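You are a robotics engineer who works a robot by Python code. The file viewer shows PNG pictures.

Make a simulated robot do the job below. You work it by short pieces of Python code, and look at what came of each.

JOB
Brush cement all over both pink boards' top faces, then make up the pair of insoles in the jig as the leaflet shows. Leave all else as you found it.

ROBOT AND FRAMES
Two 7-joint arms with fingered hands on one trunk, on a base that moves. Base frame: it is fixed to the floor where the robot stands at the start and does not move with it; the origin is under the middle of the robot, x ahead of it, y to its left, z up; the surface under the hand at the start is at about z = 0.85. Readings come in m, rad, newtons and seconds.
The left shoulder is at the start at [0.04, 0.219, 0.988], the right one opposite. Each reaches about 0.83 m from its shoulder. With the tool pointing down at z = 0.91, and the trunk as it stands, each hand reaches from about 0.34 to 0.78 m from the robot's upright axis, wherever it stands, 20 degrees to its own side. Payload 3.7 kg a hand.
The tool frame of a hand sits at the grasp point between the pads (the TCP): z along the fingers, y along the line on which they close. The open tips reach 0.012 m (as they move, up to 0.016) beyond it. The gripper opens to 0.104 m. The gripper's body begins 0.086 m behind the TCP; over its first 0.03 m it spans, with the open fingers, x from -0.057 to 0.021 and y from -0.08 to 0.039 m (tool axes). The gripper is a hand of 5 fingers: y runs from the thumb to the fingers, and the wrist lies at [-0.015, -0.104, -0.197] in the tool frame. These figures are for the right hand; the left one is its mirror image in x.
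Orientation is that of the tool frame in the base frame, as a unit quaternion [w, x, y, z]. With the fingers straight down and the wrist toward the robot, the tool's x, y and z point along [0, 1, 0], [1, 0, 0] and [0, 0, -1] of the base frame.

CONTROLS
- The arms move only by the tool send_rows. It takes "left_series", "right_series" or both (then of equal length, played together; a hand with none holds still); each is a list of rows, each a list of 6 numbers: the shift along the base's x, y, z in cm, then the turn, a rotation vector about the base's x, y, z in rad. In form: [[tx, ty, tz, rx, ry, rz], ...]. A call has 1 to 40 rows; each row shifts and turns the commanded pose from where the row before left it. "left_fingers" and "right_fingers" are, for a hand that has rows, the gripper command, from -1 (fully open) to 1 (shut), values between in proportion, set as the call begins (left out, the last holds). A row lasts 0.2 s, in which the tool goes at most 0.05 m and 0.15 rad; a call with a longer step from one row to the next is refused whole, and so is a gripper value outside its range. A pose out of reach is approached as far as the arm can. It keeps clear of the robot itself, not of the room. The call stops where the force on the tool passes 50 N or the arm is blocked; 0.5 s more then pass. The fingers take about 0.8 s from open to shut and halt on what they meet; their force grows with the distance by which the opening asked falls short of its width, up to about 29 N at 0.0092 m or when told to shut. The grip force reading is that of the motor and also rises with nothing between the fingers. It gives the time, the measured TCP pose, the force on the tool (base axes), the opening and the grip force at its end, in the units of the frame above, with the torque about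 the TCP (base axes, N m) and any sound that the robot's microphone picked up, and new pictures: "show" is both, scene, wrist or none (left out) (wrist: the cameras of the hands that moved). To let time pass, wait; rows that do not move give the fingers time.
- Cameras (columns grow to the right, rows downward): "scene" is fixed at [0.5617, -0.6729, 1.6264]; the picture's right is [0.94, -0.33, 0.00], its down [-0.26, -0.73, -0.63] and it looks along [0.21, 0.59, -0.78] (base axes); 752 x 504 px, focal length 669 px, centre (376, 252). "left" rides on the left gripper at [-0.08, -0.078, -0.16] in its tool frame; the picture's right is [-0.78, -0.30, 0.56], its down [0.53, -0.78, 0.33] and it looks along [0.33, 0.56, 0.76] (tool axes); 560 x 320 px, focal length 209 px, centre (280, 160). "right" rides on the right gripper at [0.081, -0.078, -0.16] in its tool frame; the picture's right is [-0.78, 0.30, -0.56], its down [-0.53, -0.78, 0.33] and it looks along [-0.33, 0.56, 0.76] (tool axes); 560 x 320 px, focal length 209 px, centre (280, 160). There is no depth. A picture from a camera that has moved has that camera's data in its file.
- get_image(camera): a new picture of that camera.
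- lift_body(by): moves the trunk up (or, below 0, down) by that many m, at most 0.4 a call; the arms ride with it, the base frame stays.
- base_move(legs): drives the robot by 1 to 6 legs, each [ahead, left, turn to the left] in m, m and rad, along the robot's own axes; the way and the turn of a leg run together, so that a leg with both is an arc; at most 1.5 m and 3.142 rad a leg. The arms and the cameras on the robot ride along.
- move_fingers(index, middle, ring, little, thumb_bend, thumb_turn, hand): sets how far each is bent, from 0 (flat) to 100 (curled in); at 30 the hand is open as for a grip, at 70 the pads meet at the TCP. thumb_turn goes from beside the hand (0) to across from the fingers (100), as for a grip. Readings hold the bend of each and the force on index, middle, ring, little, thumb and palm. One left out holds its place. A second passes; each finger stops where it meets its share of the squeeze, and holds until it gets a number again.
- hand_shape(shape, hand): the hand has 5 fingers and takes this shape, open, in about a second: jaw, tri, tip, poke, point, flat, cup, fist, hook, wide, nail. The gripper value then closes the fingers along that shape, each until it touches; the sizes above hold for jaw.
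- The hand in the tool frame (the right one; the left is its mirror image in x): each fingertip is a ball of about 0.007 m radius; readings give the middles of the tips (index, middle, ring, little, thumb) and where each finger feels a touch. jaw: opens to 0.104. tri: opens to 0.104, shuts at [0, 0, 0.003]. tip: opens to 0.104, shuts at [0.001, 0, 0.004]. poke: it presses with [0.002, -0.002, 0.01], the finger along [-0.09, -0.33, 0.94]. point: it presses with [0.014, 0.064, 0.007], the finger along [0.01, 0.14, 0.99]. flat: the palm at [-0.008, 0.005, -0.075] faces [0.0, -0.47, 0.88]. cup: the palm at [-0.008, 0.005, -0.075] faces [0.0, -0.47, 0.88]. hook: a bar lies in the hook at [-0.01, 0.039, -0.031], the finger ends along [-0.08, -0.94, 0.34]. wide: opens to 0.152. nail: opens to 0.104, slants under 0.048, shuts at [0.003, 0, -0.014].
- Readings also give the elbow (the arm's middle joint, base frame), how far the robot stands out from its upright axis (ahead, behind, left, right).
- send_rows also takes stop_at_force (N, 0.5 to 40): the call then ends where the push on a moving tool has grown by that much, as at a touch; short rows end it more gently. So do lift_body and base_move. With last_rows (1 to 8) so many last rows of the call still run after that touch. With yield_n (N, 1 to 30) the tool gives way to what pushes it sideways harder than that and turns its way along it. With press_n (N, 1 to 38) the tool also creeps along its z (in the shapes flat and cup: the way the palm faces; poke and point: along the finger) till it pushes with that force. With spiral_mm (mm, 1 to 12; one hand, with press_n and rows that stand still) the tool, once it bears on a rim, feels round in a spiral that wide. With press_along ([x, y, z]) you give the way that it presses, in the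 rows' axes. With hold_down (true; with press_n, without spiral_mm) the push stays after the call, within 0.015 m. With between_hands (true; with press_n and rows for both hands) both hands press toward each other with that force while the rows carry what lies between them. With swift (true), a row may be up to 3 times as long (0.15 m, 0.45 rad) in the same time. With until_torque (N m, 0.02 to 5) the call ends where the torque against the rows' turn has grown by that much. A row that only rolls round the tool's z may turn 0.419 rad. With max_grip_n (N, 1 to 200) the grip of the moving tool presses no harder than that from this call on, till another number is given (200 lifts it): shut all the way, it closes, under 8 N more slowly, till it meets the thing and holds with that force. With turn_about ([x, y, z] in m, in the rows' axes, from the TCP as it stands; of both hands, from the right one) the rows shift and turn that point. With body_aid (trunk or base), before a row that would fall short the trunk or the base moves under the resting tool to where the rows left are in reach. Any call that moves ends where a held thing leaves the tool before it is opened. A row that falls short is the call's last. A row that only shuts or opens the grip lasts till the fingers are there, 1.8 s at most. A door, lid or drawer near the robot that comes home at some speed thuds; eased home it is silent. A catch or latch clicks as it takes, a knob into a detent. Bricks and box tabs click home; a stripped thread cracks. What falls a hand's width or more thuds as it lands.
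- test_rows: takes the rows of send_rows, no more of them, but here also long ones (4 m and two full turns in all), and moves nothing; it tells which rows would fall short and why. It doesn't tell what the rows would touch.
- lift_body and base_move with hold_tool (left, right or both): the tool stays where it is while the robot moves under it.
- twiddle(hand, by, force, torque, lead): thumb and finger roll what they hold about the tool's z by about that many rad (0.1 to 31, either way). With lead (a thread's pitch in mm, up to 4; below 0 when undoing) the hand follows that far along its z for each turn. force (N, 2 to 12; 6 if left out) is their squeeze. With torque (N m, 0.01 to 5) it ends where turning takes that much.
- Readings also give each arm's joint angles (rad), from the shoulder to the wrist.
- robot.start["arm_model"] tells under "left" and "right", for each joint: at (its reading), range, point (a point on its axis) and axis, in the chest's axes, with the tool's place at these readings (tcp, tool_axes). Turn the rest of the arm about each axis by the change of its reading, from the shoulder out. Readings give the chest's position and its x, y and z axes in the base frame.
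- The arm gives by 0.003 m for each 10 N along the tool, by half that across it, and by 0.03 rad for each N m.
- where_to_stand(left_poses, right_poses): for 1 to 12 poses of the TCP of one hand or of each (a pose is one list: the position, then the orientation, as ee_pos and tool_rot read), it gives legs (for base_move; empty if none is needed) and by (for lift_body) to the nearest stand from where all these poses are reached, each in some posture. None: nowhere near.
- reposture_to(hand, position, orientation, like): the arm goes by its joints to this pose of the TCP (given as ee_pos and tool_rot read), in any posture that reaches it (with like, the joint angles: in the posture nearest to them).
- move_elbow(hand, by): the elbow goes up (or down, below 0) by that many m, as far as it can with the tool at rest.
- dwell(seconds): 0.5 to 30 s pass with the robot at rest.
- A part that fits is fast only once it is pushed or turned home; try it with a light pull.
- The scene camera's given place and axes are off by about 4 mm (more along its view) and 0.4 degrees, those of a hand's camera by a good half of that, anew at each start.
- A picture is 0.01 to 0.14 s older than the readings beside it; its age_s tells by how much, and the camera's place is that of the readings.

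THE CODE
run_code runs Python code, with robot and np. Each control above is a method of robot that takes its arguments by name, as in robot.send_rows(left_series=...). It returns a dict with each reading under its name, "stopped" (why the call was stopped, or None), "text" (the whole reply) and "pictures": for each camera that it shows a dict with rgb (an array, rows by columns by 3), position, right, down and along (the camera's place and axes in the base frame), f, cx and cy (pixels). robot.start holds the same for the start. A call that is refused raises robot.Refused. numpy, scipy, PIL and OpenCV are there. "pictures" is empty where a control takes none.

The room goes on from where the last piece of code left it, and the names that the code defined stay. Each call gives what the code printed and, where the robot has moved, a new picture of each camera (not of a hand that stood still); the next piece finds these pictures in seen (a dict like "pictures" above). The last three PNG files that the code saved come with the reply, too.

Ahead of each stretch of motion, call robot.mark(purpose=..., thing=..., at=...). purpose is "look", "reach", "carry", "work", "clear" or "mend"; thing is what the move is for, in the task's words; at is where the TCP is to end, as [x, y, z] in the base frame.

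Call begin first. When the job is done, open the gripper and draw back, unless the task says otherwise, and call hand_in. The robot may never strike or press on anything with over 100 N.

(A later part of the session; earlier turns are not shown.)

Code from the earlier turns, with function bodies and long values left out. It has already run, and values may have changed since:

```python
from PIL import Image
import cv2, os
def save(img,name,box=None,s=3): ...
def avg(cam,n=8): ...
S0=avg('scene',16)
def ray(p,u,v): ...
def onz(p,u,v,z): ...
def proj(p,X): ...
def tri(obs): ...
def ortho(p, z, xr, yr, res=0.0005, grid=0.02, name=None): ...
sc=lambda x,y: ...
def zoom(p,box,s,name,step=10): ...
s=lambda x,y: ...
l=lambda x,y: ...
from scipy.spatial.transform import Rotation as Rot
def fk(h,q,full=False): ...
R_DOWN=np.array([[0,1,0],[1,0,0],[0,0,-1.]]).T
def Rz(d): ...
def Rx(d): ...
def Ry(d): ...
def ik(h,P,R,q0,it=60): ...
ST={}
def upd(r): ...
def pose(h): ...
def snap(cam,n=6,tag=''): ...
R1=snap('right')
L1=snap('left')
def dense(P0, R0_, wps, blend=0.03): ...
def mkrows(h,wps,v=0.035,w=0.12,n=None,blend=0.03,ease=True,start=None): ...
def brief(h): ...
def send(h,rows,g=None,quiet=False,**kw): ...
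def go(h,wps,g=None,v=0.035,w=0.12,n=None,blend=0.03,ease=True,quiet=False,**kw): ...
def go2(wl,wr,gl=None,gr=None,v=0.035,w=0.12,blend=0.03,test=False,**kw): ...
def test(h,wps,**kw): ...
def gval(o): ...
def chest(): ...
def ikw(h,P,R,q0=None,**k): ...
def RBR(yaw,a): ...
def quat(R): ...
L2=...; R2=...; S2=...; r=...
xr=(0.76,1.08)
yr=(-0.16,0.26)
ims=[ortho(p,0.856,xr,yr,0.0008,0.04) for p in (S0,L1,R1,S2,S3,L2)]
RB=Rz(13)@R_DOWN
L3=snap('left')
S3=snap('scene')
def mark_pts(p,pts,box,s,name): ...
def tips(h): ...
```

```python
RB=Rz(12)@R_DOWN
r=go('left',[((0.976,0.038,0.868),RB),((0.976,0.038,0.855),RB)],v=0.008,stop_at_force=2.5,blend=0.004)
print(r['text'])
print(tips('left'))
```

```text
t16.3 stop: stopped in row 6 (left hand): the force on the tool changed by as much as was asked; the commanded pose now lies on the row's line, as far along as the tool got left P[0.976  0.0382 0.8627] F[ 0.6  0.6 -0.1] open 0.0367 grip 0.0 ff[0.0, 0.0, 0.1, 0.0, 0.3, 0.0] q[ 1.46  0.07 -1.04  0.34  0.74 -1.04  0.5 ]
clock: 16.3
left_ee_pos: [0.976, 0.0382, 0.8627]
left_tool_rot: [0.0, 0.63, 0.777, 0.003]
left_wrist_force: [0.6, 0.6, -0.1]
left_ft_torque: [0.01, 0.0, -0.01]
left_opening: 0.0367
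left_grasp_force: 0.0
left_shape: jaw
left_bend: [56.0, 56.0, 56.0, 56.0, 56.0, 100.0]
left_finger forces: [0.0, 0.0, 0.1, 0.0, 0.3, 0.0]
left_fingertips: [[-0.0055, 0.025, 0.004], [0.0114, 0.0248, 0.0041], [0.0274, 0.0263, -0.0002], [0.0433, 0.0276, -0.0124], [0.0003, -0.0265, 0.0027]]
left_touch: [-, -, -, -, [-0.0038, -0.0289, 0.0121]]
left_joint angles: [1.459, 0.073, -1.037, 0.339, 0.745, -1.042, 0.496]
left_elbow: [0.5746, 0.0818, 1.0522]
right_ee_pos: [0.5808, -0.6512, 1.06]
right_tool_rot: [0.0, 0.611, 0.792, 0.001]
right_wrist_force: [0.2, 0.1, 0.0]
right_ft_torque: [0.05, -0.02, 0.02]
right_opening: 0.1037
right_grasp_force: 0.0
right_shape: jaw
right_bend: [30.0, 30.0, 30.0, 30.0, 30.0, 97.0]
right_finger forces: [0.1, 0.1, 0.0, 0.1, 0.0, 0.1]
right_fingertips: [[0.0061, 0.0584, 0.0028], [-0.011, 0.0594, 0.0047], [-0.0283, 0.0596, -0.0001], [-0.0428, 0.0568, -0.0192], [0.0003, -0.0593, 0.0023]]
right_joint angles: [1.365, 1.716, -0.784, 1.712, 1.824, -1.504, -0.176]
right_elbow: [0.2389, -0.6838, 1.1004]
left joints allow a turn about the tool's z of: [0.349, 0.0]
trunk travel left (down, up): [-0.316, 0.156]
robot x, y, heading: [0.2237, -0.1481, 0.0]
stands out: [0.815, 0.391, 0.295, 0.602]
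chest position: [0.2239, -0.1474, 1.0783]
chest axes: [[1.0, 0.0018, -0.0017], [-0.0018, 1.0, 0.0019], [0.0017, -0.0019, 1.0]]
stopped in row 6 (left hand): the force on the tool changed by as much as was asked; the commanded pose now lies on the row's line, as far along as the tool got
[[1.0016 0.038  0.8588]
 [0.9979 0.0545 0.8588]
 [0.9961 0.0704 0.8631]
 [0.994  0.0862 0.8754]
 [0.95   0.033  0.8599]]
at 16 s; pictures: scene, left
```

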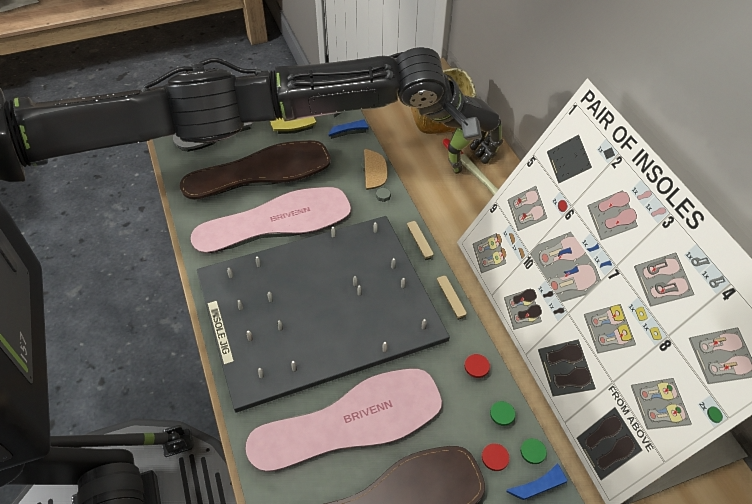

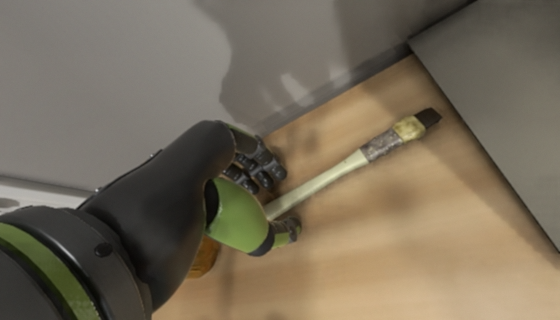

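```python
Z6=[0,0,0,0,0,0]
r=send('left',[Z6],g=1.0)
print(ST['left_fingertips'],r.get('left_touch'))
robot.mark(purpose='carry',thing='brush',at=[0.96,0.038,0.90])
r=go('left',[((0.976,0.038,0.875),RB),((0.96,0.04,0.905),RB)],v=0.012,blend=0.008)
print(ST['left_fingertips'],r.get('left_touch'))
L4=snap('left');S4=snap('scene')
zoom(L4,(220,40,480,260),5,'a.png');zoom(S4,(400,60,560,240),6,'b.png');
```

```text
t18.0 stop: None left P[0.9767 0.0386 0.8669] F[-0.1 -0.7  5.6] open 0.0092 grip 26.5 ff[12.9, 6.3, 1.4, 0.0, 20.8, 0.0] q[ 1.46  0.08 -1.04  0.34  0.74 -1.04  0.5 ]
[[-0.0056, 0.0075, 0.0028], [0.011, 0.0101, 0.0031], [0.028, 0.008, -0.0001], [0.0427, 0.0092, -0.0121], [-0.0012, -0.0043, 0.0014]] [[-0.0096, 0.0084, 0.0087], [0.013, 0.0075, 0.0088], [0.0306, 0.0062, 0.0083], None, [0.0038, -0.0071, 0.0078]]
t18.8 stop: stopped in row 2 (left hand): the held thing left the tool; the commanded pose is now the measured one left P[0.9762 0.0406 0.863 ] F[-0.6 -0.3  2.2] open 0.0000 grip 21.8 ff[0.0, 0.0, 0.0, 0.1, 0.0, 0.0] q[ 1.46  0.07 -1.03  0.32  0.74 -1.04  0.49]
[[-0.0068, 0.0076, 0.0048], [0.0111, 0.0053, 0.0038], [0.0275, 0.0035, -0.0001], [0.0426, 0.0054, -0.0115], [0.0004, 0.0035, 0.0006]] None
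at 19 s; pictures: scene, left, a.png, b.png
```

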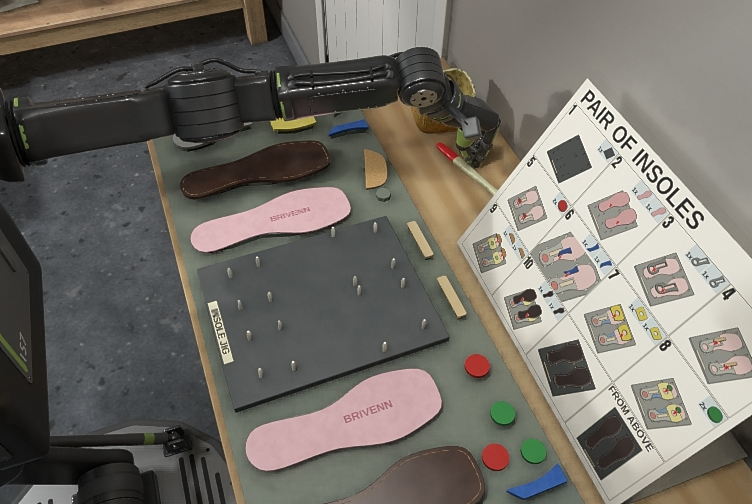

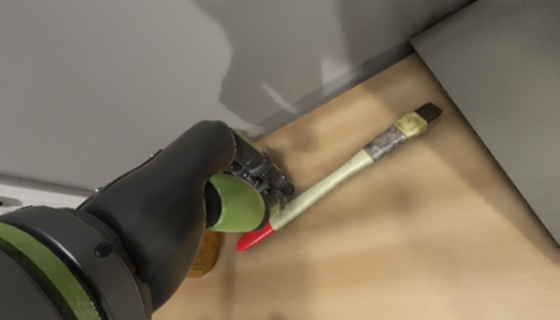

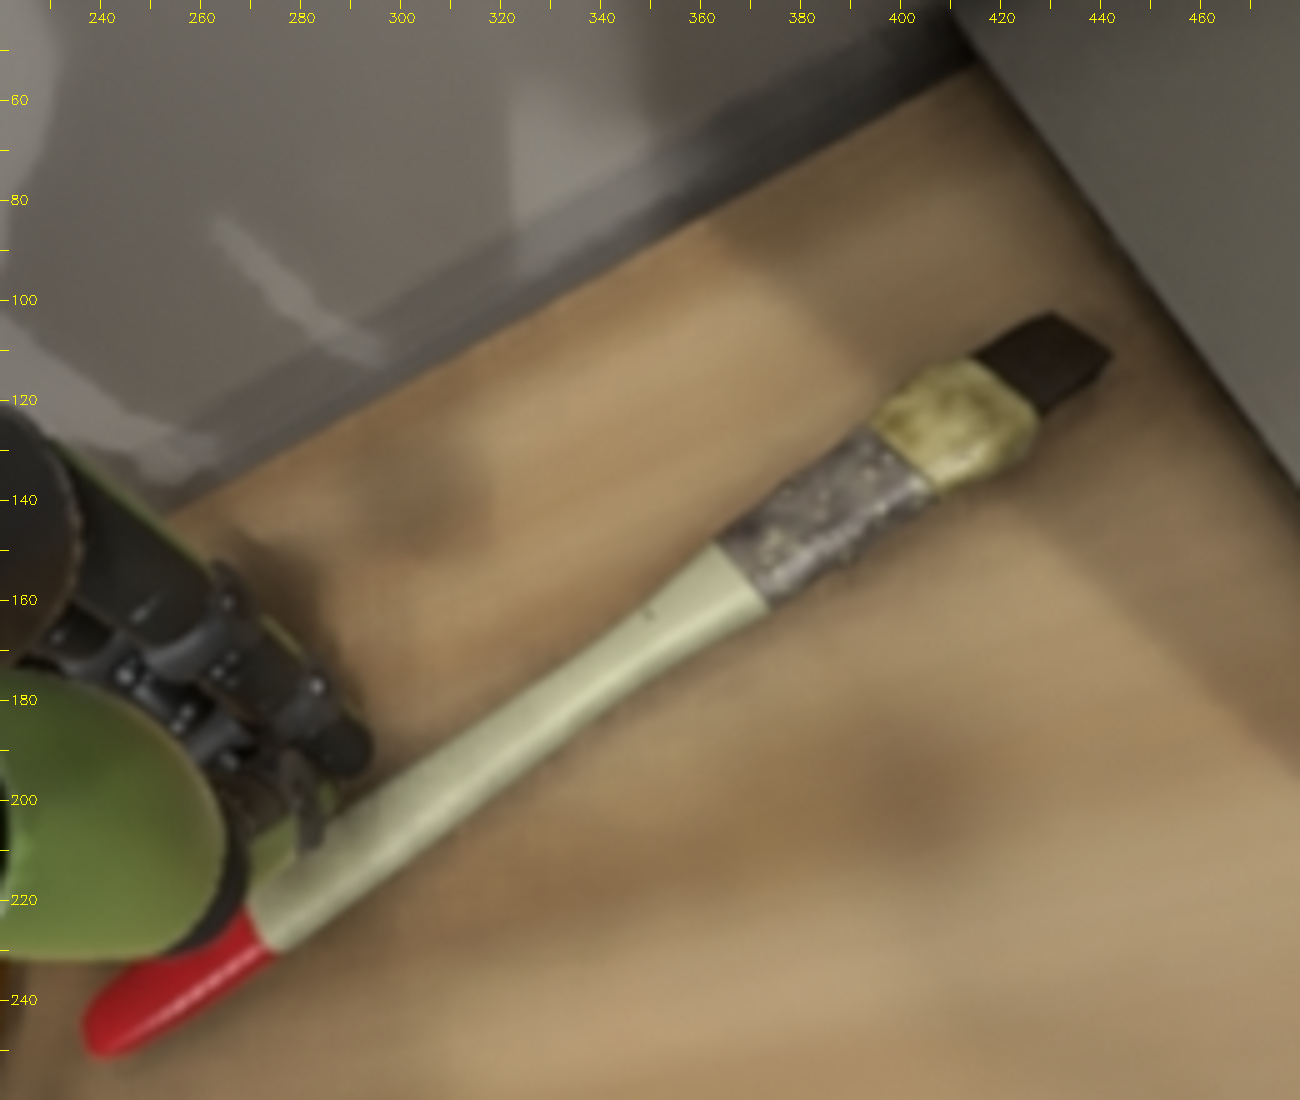

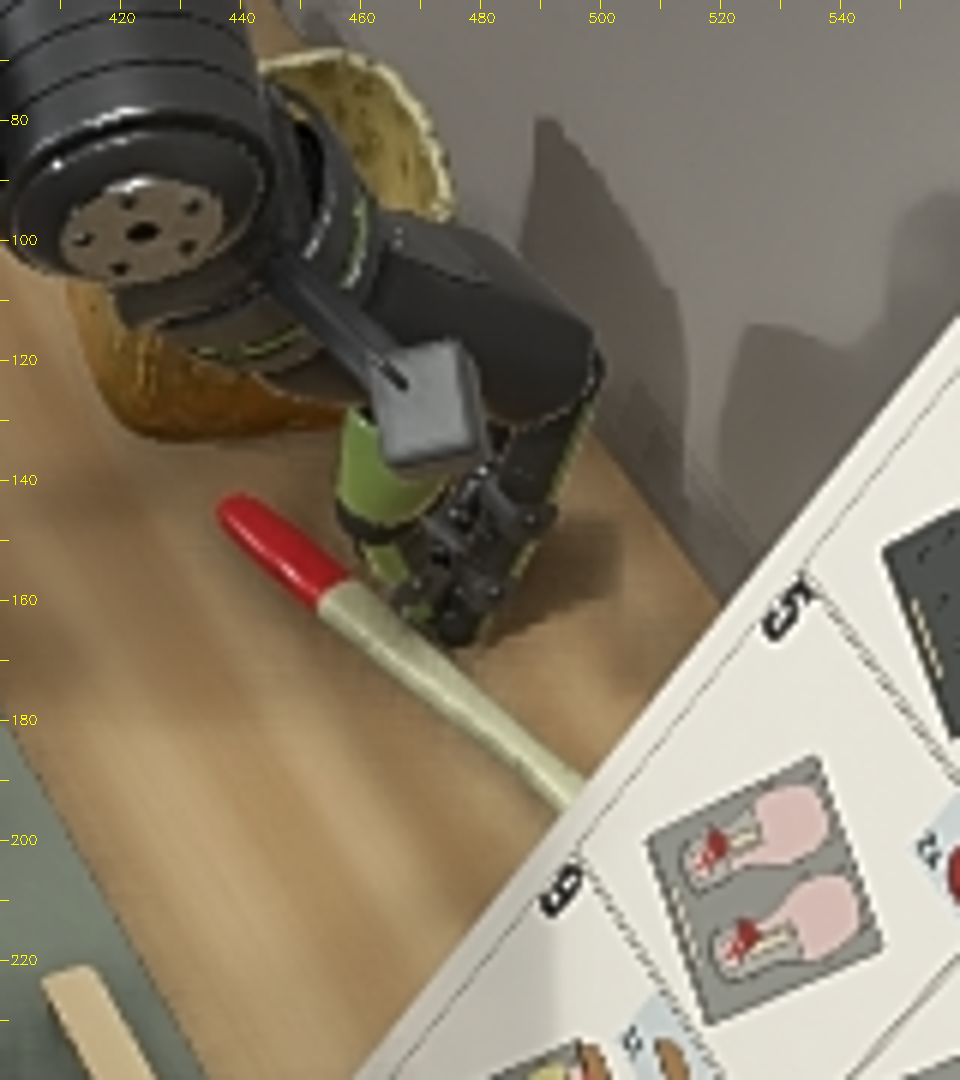

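```python
l4=lambda x,y:(L4,220+x/5,40+y/5)
A_=onz(*l4(262,928),0.855);B_=onz(*l4(742,575),0.855);T_=onz(*l4(1082,333),0.853);E_=onz(*l4(90,1042),0.855)
print(A_,B_,T_,E_,np.degrees(np.arctan2(B_[0]-A_[0],A_[1]-B_[1])),np.linalg.norm(T_-E_))
d=(A_-B_)/np.linalg.norm(A_-B_)
G=A_-d*0.035; print(G,np.linalg.norm(G-T_))
RB=Rz(np.degrees(np.arctan2(-d[0],d[1])))@R_DOWN
robot.mark(purpose='mend',thing='brush',at=[float(G[0]),float(G[1]),0.85])
go('left',[((0.976,0.04,0.88),None),((G[0],G[1],0.888),RB)],v=0.015,blend=0.008)
r=upd(robot.hand_shape(shape='nail',hand='left')); print(r['stopped'],ST['left_fingertips'],ST['left_bend'],ST['left_opening'])
r=go('left',[((G[0],G[1],0.872),RB)],g=gval(0.028),v=0.005)
print(ST['left_fingertips'],ST['left_bend'],tips('left'))
L5=snap('left');S5=snap('scene')
mark_pts(L5,list(tips('left'))+[G],(200,60,440,280),5,'a.png');mark_pts(S5,tips('left'),(400,60,560,240),6,'b.png');
```

```text
[0.9572 0.0612 0.855 ] [ 0.991  -0.0403  0.855 ] [ 1.0093 -0.0956  0.853 ] [0.9444 0.1066 0.855 ] 18.421896279427585 0.21242393375062474
[0.9683 0.028  0.855 ] 0.13029077789615526
t20.1 stop: None left P[0.9678 0.0267 0.8879] F[1.1 0.4 0.7] open 0.0000 grip 28.6 ff[0.0, 0.1, 0.0, 0.0, 0.1, 0.0] q[ 1.48  0.08 -1.05  0.45  0.68 -1.18  0.68]
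None [[-0.0005, 0.0553, 0.0032], [0.0075, -0.0054, -0.0439], [0.0251, -0.0079, -0.0537], [0.035, -0.0087, -0.0577], [0.0018, -0.0539, 0.0037]] [33.0, 91.0, 94.0, 93.0, 17.0, 100.0] 0.0959
t22.9 stop: None left P[0.9701 0.0291 0.8711] F[-0.1  0.5  0.1] open 0.0313 grip 3.7 ff[0.0, 0.0, 0.0, 0.0, 0.0, 0.0] q[ 1.46  0.07 -1.05  0.41  0.68 -1.14  0.67]
[[-0.0018, 0.0226, -0.0138], [0.0089, -0.0039, -0.0471], [0.0248, -0.008, -0.0552], [0.035, -0.0083, -0.0618], [-0.0016, -0.0241, -0.0151]] [70.0, 93.0, 95.0, 96.0, 48.0, 100.0] [[0.9922 0.0346 0.8848]
 [0.9638 0.0366 0.9182]
 [0.9549 0.0504 0.9263]
 [0.9514 0.06   0.9328]
 [0.9478 0.0201 0.8863]]
at 23 s; pictures: scene, left, a.png, b.png
```

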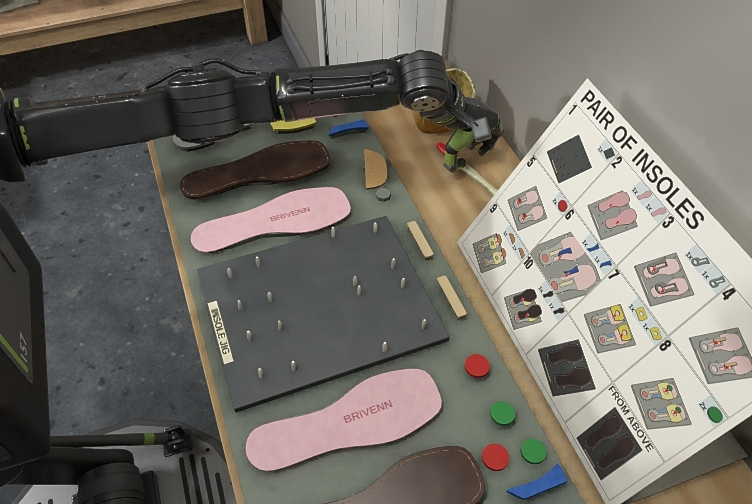

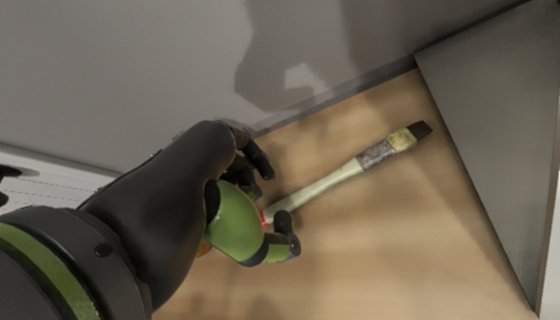

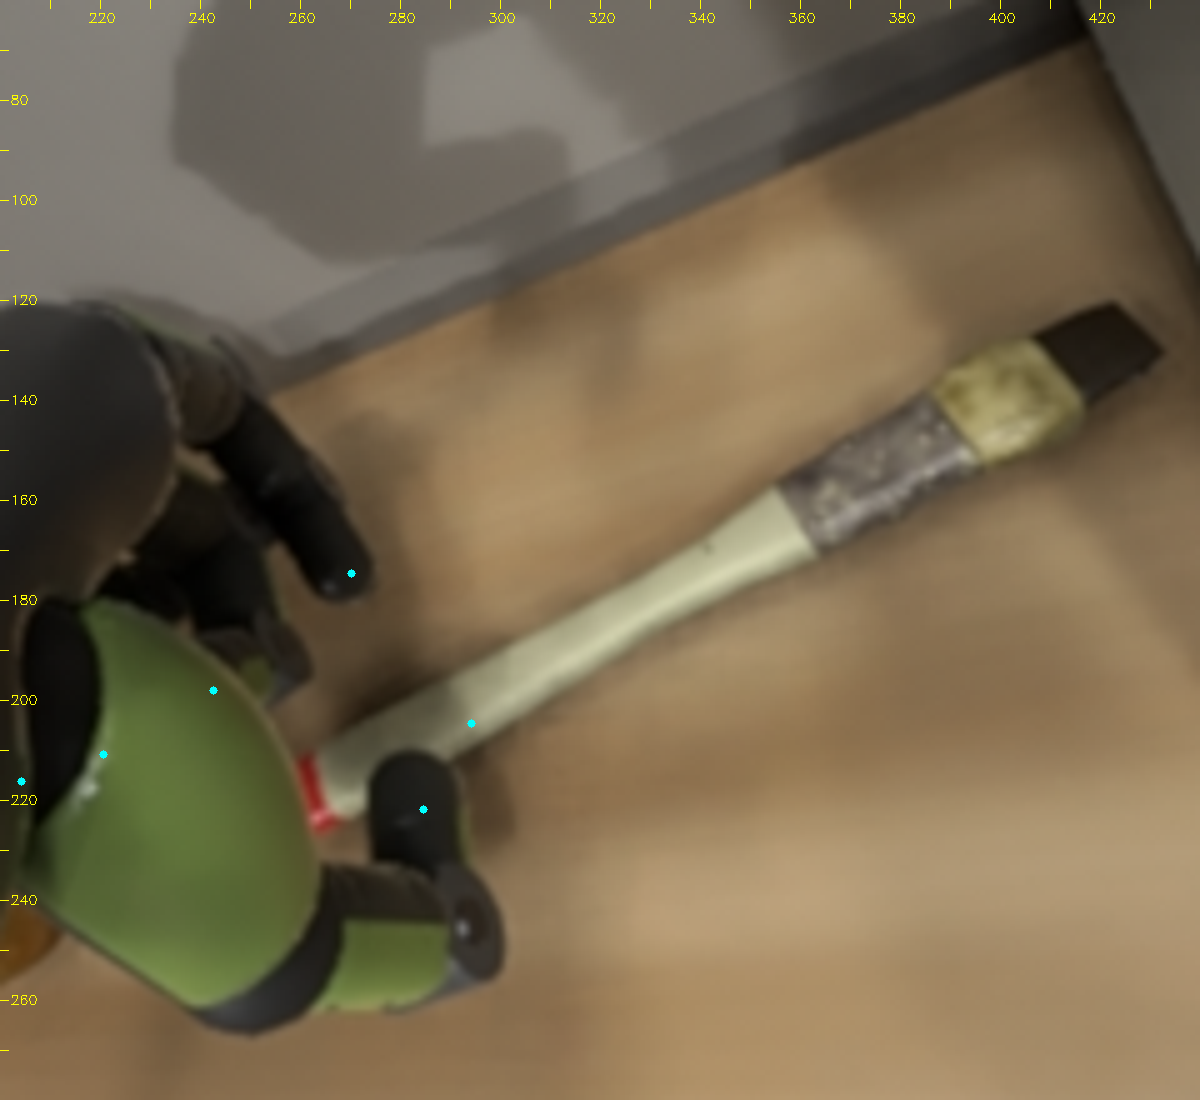

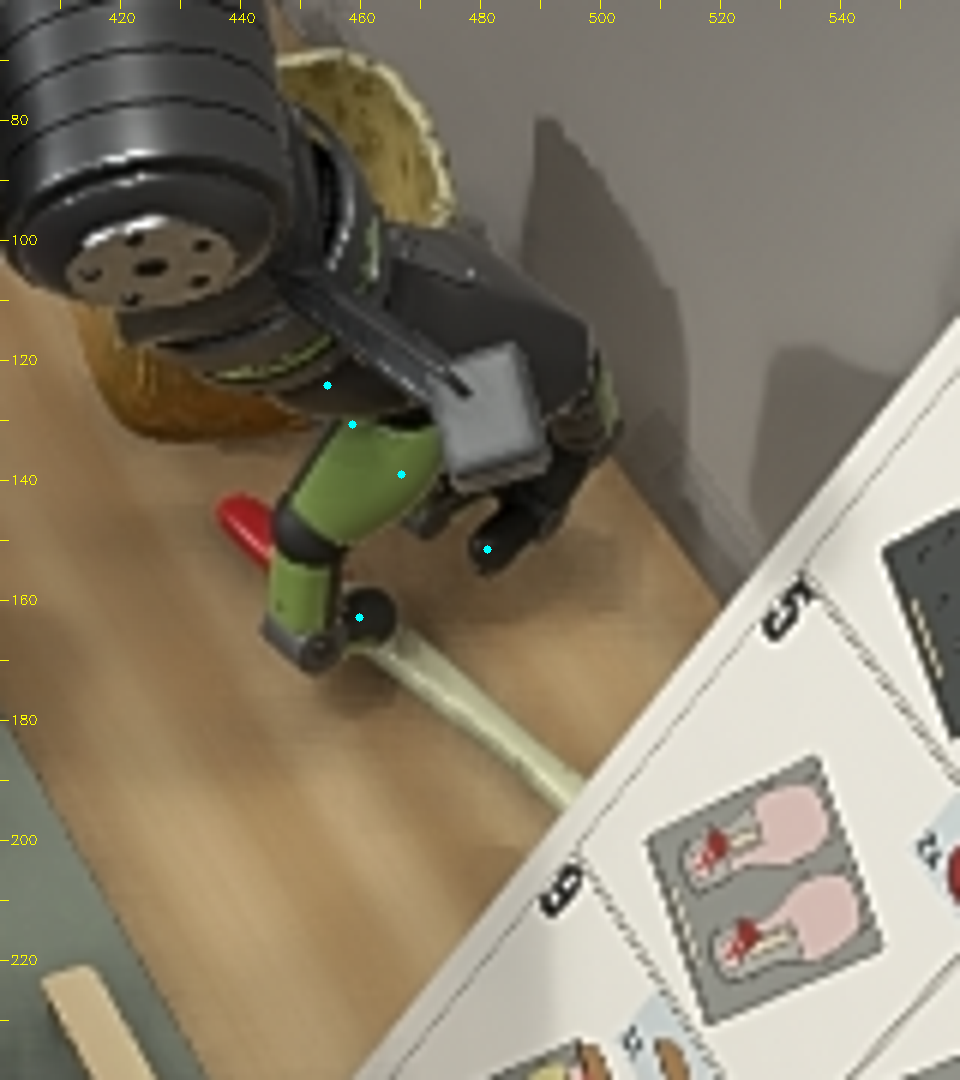

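```python
CMD={}
def go(h,wps,g=None,v=0.035,w=0.12,n=None,blend=0.03,ease=True,quiet=False,pre=0,post=0,**kw):
    st=CMD.get(h) or pose(h)
    rows=[Z6]*pre+mkrows(h,wps,v,w,n,blend,ease,start=st)+[Z6]*post
    r=send(h,rows,g,quiet,**kw)
    Rl=st[1]
    for w_ in wps:
        if w_[1] is not None: Rl=w_[1]
    if r['stopped'] or 'press_n' in kw or 'yield_n' in kw: CMD[h]=None
    else: CMD[h]=(np.array(wps[-1][0],float),Rl)
    return r
def fing(h): print('  tips',ST[h+'_fingertips'][0],ST[h+'_fingertips'][1],ST[h+'_fingertips'][4],'touch',ST.get(h+'_touch'))
_upd=upd
def upd(r):
    for h in('left','right'):
        if h+'_ee_pos' in r: ST[h+'_touch']=None
    return _upd(r)
G2=G-d*0.008
robot.mark(purpose='reach',thing='brush',at=[float(G2[0]),float(G2[1]),0.845])
r=go('left',[((G2[0],G2[1],0.86),RB),((G2[0],G2[1],0.85),RB)],v=0.01,blend=0.005);fing('left')
r=send('left',[Z6]*5,press_n=3);fing('left');CMD['left']=None
print(r['text'][-400:])
```

```text
t24.1 stop: None left P[0.9711 0.0212 0.8486] F[1.3 0.2 0.2] open 0.0280 grip 0.1 ff[0.0, 0.0, 0.1, 0.0, 0.1, 0.1] q[ 1.43  0.04 -1.06  0.37  0.65 -1.09  0.69]
  tips [-0.0018, 0.0226, -0.0138] [0.0089, -0.0039, -0.0471] [-0.0021, -0.0219, -0.014] touch None
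t25.6 stop: None left P[0.9699 0.0198 0.8429] F[-0.1 -0.2  0.4] open 0.0281 grip 0.1 ff[0.1, 0.1, 0.0, 0.0, 0.0, 0.0] q[ 1.43  0.03 -1.06  0.36  0.65 -1.08  0.69]
  tips [-0.0018, 0.0226, -0.0138] [0.0089, -0.0039, -0.0471] [-0.0021, -0.0219, -0.014] touch None
, 1.716, -0.784, 1.714, 1.824, -1.504, -0.176]
right_elbow: [0.2389, -0.6838, 1.1004]
left joints allow a turn about the tool's z of: [0.524, 0.0]
trunk travel left (down, up): [-0.315, 0.156]
robot x, y, heading: [0.2237, -0.1481, 0.0]
stands out: [0.811, 0.391, 0.283, 0.602]
chest position: [0.224, -0.1497, 1.078]
chest axes: [[1.0, 0.0018, -0.0016], [-0.0018, 1.0, 0.002], [0.0016, -0.002, 1.0]]
at 26 s; pictures: scene, left
```

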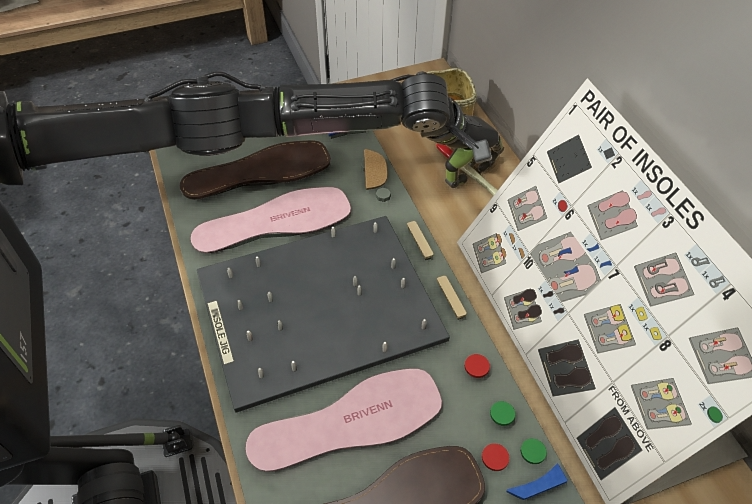

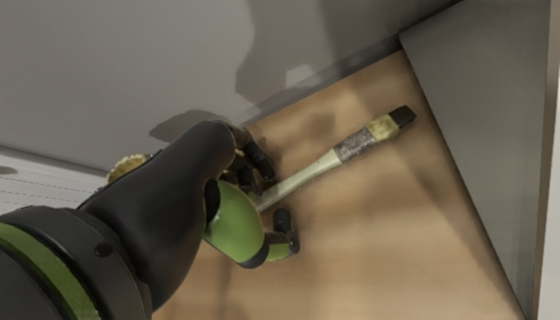

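```python
print(r.keys())
r=send('left',[Z6]*6,g=1.0,press_n=3,max_grip_n=6);fing('left')
print([ (k,r[k]) for k in r if 'mean' in k or 'press' in k])
L6=snap('left')
mark_pts(L6,list(tips('left')),(200,60,440,280),5,'a.png');
```

```text
dict_keys(['stopped', 'text', 'clock', 'left_ee_pos', 'left_tool_rot', 'left_wrist_force', 'left_mean force', 'left_ft_torque', 'left_opening', 'left_grasp_force', 'left_shape', 'left_bend', 'left_finger forces', 'left_fingertips', 'left_joint angles', 'left_elbow', 'right_ee_pos', 'right_tool_rot', 'right_wrist_force', 'right_mean force', 'right_ft_torque', 'right_opening', 'right_grasp_force', 'right_shape', 'right_bend', 'right_finger forces', 'right_fingertips', 'right_joint angles', 'right_elbow', "left joints allow a turn about the tool's z of", 'trunk travel left (down, up)', 'robot x, y, heading', 'stands out', 'chest position', 'chest axes', 'pictures'])
t28.3 stop: None left P[0.9696 0.0196 0.8426] F[-0.1 -1.3  2.2] open 0.0098 grip 5.7 ff[8.4, 0.0, 0.0, 0.0, 6.6, 0.1] q[ 1.42  0.04 -1.06  0.37  0.65 -1.08  0.7 ]
  tips [-0.0038, 0.0108, -0.0136] [0.009, -0.0031, -0.0587] [-0.002, -0.0135, -0.0144] touch [[-0.0051, 0.008, -0.0117], None, None, None, [-0.0029, -0.0081, -0.0133]]
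[('left_mean force', [-0.2, -0.56, 3.14]), ('right_mean force', [-0.08, -0.02, 0.12])]
at 28 s; pictures: scene, left, a.png
```

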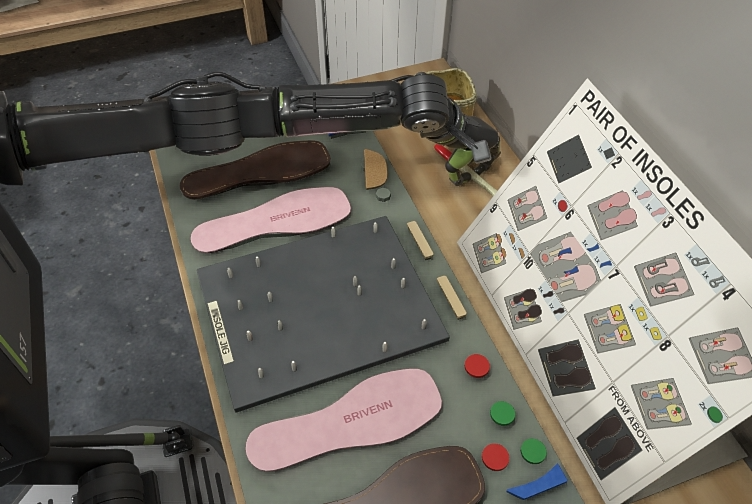

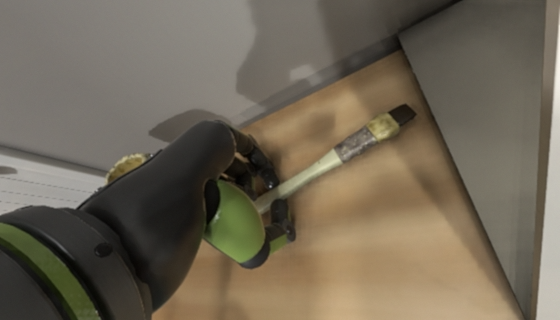

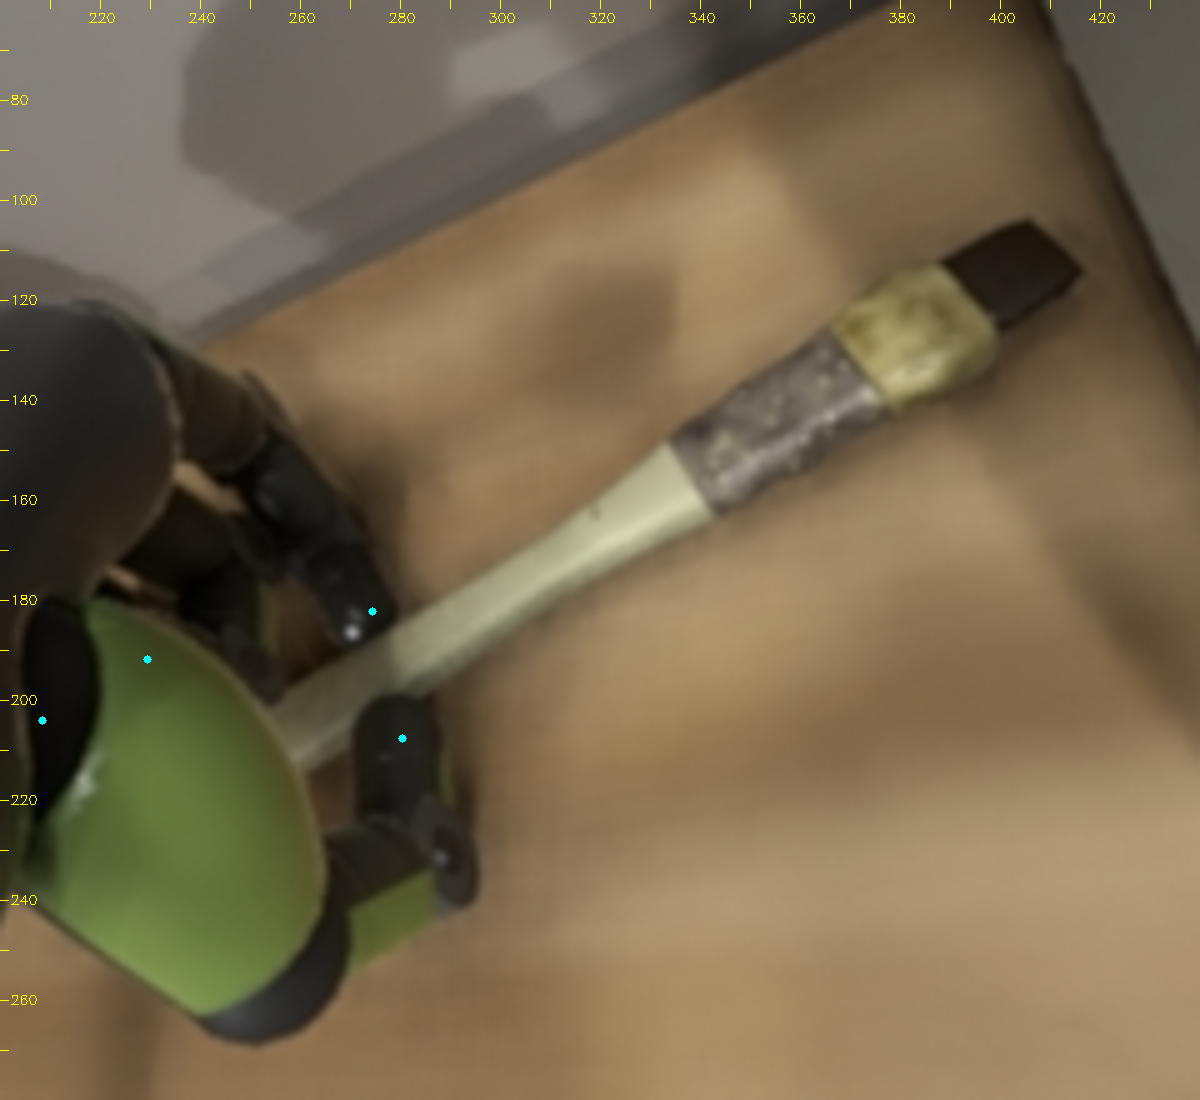

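```python
robot.mark(purpose='carry',thing='brush',at=[0.96,0.02,0.88])
P,R=pose('left');CMD['left']=None
r=go('left',[(P+[0,0,0.02],None),(P+[-0.008,0,0.04],None)],g=1.0,v=0.008,pre=1,max_grip_n=13,blend=0.008);fing('left')
L7=snap('left');S7=snap('scene')
mark_pts(L7,list(tips('left')),(200,60,440,280),5,'a.png');mark_pts(S7,tips('left'),(400,60,560,240),6,'b.png');
```

```text
t30.3 stop: None left P[0.9618 0.0195 0.8796] F[ 0.  -0.7  0.6] open 0.0080 grip 13.2 ff[11.6, 0.0, 0.1, 0.1, 11.5, 0.0] q[ 1.44  0.11 -1.05  0.55  0.64 -1.22  0.74]
  tips [-0.0031, 0.0095, -0.0126] [0.0093, -0.0011, -0.0585] [-0.002, -0.0135, -0.0144] touch [[-0.0032, 0.0061, -0.0118], None, None, None, [-0.0031, -0.0087, -0.0133]]
at 30 s; pictures: scene, left, a.png, b.png
```

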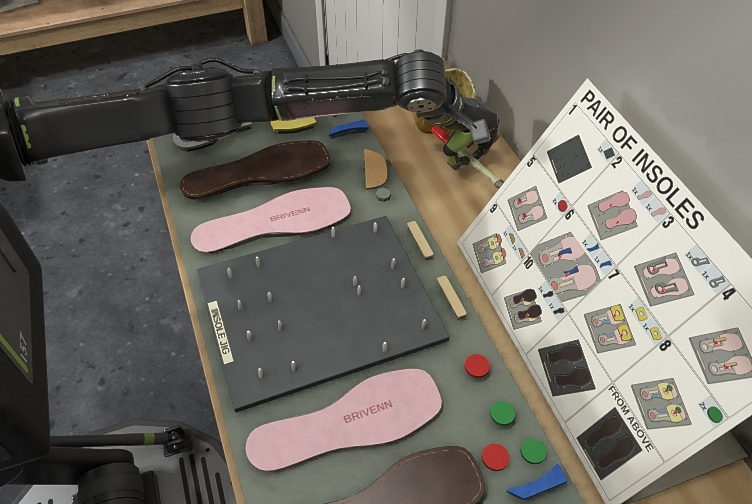

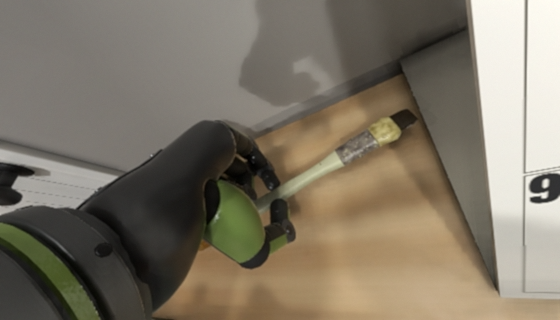

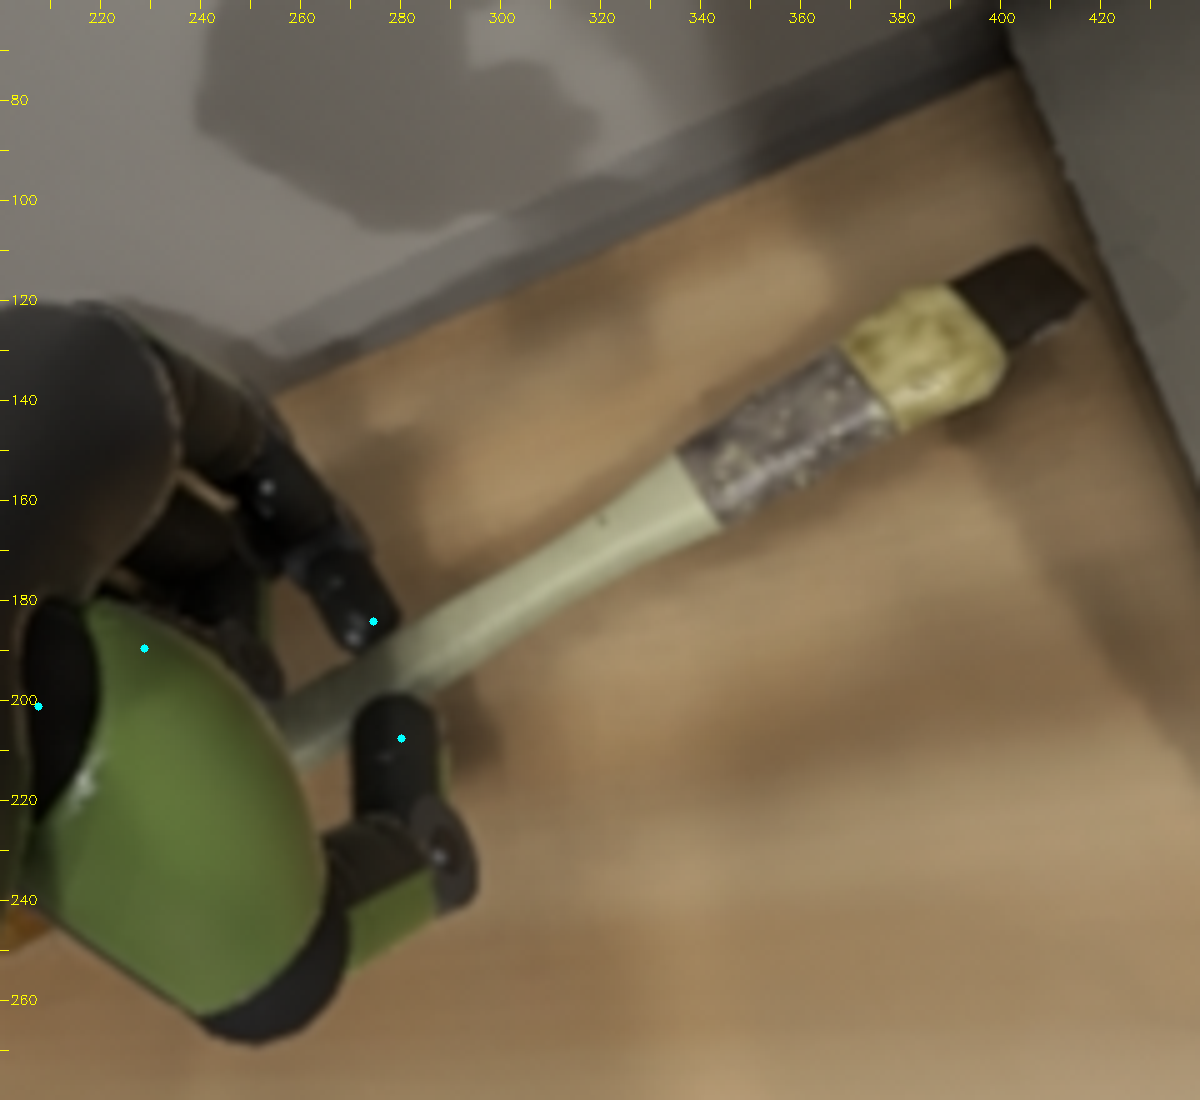

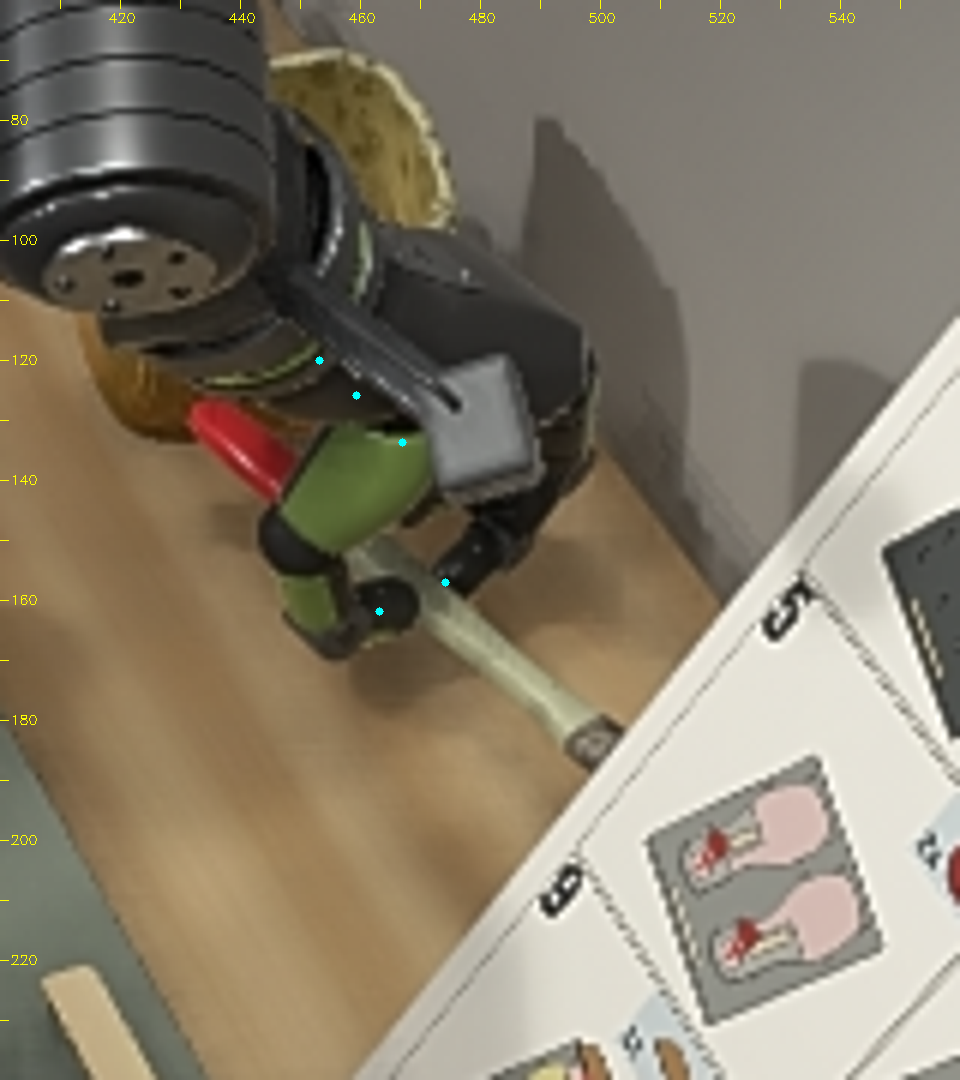

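```python
def tip_in_tool(p,u,v,grip,Ld):
    o,d=ray(p,u,v); o=p['R'].T@(o-p['tcp']); d=p['R'].T@d
    b=(o-grip)@d; c=(o-grip)@(o-grip)-Ld**2; t=-b+np.sqrt(b*b-c)
    return o+t*d
print(L6['R'].T@(onz(L6,411,109,0.853)-L6['tcp']))
GR=np.array([-0.003,-0.002,-0.012])
print(tip_in_tool(L6,411,109,GR,0.1185),tip_in_tool(L7,412.3,114,GR,0.1185))
print(tri([(L7,339.7,158),(S7,400+585/6,60+730/6)]))
for z in (0.86,0.87,0.88,0.89): print(z,onz(S0,340+800/8,60+272/8,z))
zoom(L1,(240,95,310,165),12,'a.png')
Image.fromarray(np.hstack([ortho(p,z,(0.9,1.06),(0.09,0.25),0.0004,0.02) for p,z in ((L1,0.92),(S0,0.92),(L1,0.875),(S0,0.875))])).save('b.png')
```

```text
[-0.1214  0.0019 -0.0106]
[-0.1214  0.002  -0.0104] [-0.1214  0.0002 -0.0069]
(array([ 0.9818, -0.0416,  0.8906]), [array([-0.2, -1.9]), array([-0.9,  0.3])])
0.86 [1.0009 0.2231 0.86  ]
0.87 [0.9952 0.2114 0.87  ]
0.88 [0.9895 0.1997 0.88  ]
0.89 [0.9837 0.188  0.89  ]
at 30 s; pictures: a.png, b.png
```

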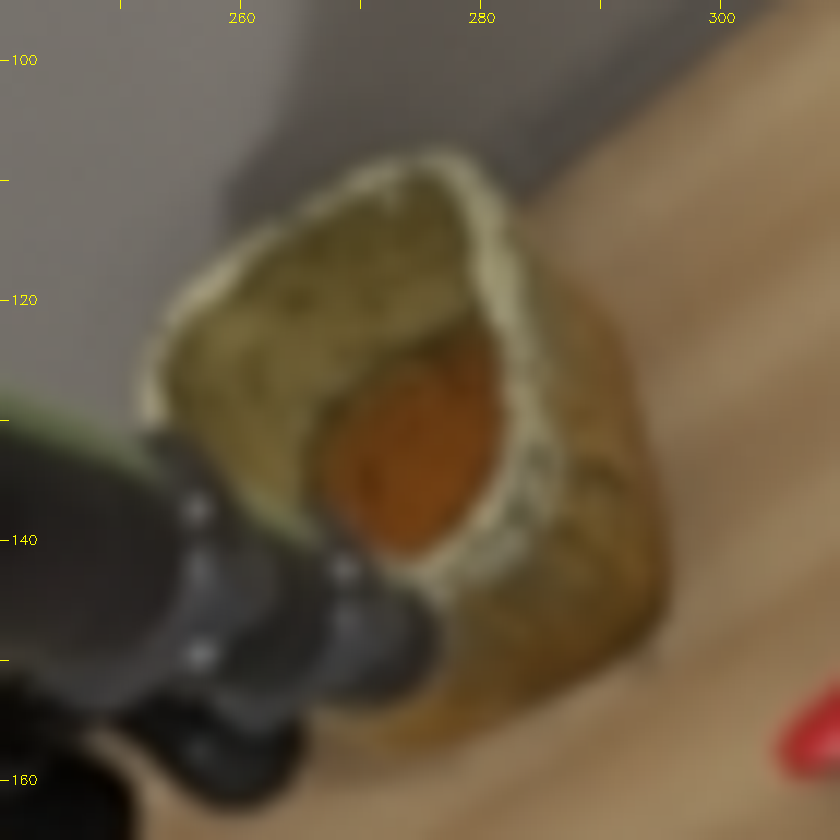

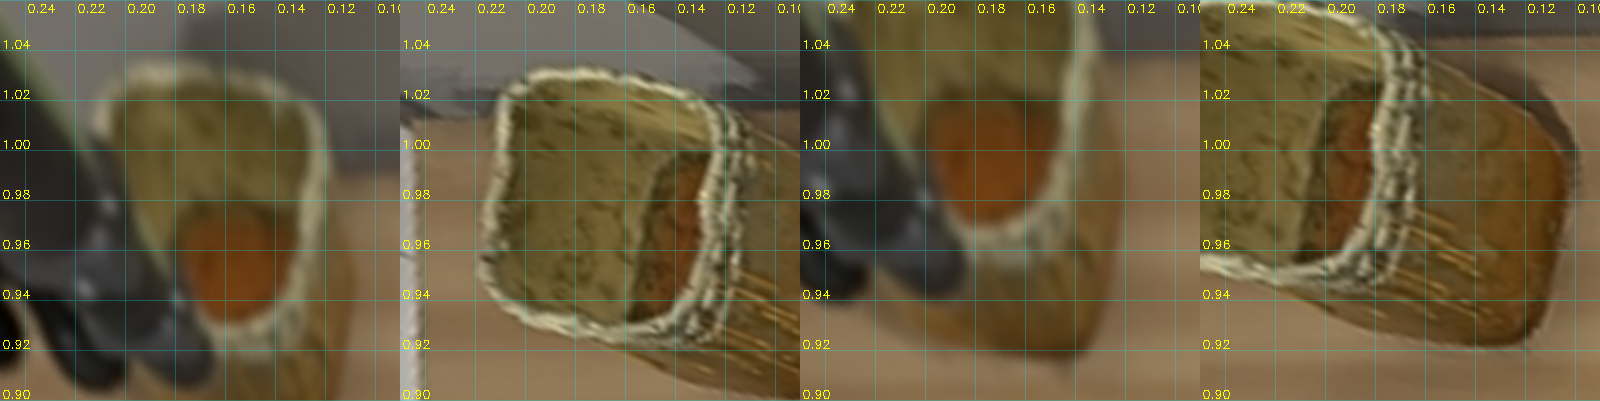

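```python
TIP=np.array([-0.1214,0.0,-0.007])
def tw(tip,R): return (np.array(tip,float)-R@TIP,R)
RDIP=RBR(-35,68)
POT=np.array([0.972,0.162])
def pathik(h,wps,q0=None,start=None,show=3):
    st=start or CMD.get(h) or pose(h); rows=mkrows(h,wps,start=st); P,R=st[0].copy(),st[1]; q=np.array(ST[h+'_joint angles'] if q0 is None else q0)
    worst=(0,9)
    for i,x in enumerate(rows):
        P=P+np.array(x[:3])/100; R=Rot.from_rotvec(x[3:]).as_matrix()@R
        q,e,mg,el=ikw(h,P,R,q,it=14); worst=(max(worst[0],e),min(worst[1],mg))
        if show and (i%show==0 or i==len(rows)-1): print(i,P,'e%.3f mg%.2f'%(e,mg),np.round(q,2),np.round(el,2))
    return q,(P,R),worst
w1=[tw((0.97,-0.04,0.93),RBR(5,20)),tw((0.965,0.10,0.955),RBR(-25,58)),tw((*POT,0.94),RDIP),tw((*POT,0.863),RDIP)]
q,st,wo=pathik('left',w1,show=5);print(wo)
test('left',w1)
for yaw,a in[(-110,50),(-120,55),(-100,45),(-120,45)]:
    RP=RBR(yaw,a)
    w2=[tw((*POT,0.945),RDIP),tw((0.86,0.1,0.94),RBR(-70,60)),tw((0.76,0.03,0.88),RP),tw((0.52,0.03,0.868),RP)]
    q2,st2,wo=pathik('left',w2,q,st,show=0);print(yaw,a,wo,q2.round(2))
    q3,st2,wo=pathik('left',[tw((0.52,-0.3,0.868),RP),tw((0.77,-0.36,0.868),RP)],q2,st2,show=0);print('   ',wo,q3.round(2))
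```

```text
0 [0.9613 0.0293 0.8967] e0.000 mg0.48 [ 1.47  0.1  -1.06  0.51  0.65 -1.22  0.65] [0.58 0.09 1.06]
5 [0.9702 0.102  0.9914] e0.000 mg0.48 [ 1.62  0.15 -1.2   0.52  0.62 -1.24  0.14] [0.58 0.1  1.1 ]
10 [0.9943 0.1654 1.0506] e0.000 mg0.77 [ 1.63  0.37 -1.32  0.8   0.54 -1.05 -0.24] [0.56 0.17 1.1 ]
15 [1.0018 0.2046 0.9729] e0.000 mg0.96 [ 1.44  0.56 -1.35  0.99  0.34 -0.78 -0.18] [0.54 0.22 1.05]
(np.float64(6.182388092133287e-11), np.float64(0.31826615063033836))
every row is in reach
left fingertips at the last pose, as now bent (base frame): [[1.002, 0.189, 0.977], [0.97, 0.164, 1.005], [0.969, 0.166, 1.022], [0.967, 0.167, 1.035], [0.981, 0.201, 0.977]]
-110 50 (np.float64(4.024536737384648e-16), np.float64(0.08865674668508827)) [ 1.16  1.42 -1.07  2.42  1.8  -0.66 -1.33]
    (np.float64(4.2287425120195894e-16), np.float64(0.04404292187717562)) [ 1.48 -0.21 -1.29  0.77  1.52 -0.7  -1.37]
-120 55 (np.float64(3.302481670083758e-16), np.float64(0.11418759278302204)) [ 0.93  1.43 -0.85  2.4   2.06 -0.67 -1.72]
    (np.float64(3.745278104960633e-16), np.float64(0.055852461485855986)) [ 1.43 -0.19 -1.2   0.8   1.64 -0.73 -1.68]
-100 45 (np.float64(5.167978063936805e-16), np.float64(0.07874638870541828)) [ 1.29  1.4  -1.18  2.43  1.58 -0.71 -0.97]
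    (np.float64(3.653543186023374e-16), np.float64(0.04415792827163223)) [ 1.52 -0.24 -1.34  0.73  1.41 -0.72 -1.09]
-120 45 (np.float64(4.130054822468153e-16), np.float64(0.21465065992788634)) [ 1.09  1.27 -0.96  2.3   1.96 -0.87 -1.49]
    (np.float64(0.0781926479351055), np.float64(0.0)) [ 1.58 -0.4  -1.1   0.11  1.86 -0.95 -2.  ]
at 30 s; pictures: scene
```

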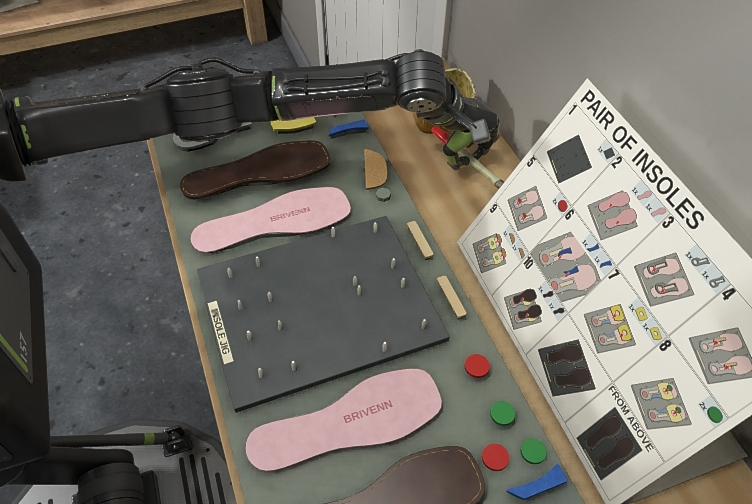

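```python
robot.mark(purpose='work',thing='brush, dipped in the cement pot',at=list(map(float,tw((*POT,0.863),RDIP)[0])))
P,R=CMD['left']
w1=[(P+[-0.003,0,0.05],RBR(12,10)),tw((0.965,0.08,0.955),RBR(-22,55)),tw((*POT,0.945),RDIP),tw((*POT,0.925),RDIP)]
r=go('left',w1,v=0.03,w=0.11,blend=0.02);fing('left')
L8=snap('left');S8=snap('scene')
P,R=pose('left')
mark_pts(L8,[P+R@TIP],(260,40,500,260),5,'a.png');mark_pts(S8,[P+R@TIP],(380,0,540,160),6,'b.png');
```

```text
t33.9 stop: None left P[1.0011 0.2023 1.0335] F[-0.5 -0.1  0.1] open 0.0080 grip 13.1 ff[12.4, 0.1, 0.0, 0.0, 12.1, 0.1] q[ 1.54  0.55 -1.33  1.    0.44 -0.85 -0.3 ]
  tips [-0.0031, 0.0095, -0.0126] [0.0093, -0.0011, -0.0585] [-0.0022, -0.0141, -0.0152] touch [[-0.0021, 0.0057, -0.0119], None, None, None, [-0.0023, -0.0093, -0.0142]]
at 34 s; pictures: scene, left, a.png, b.png
```

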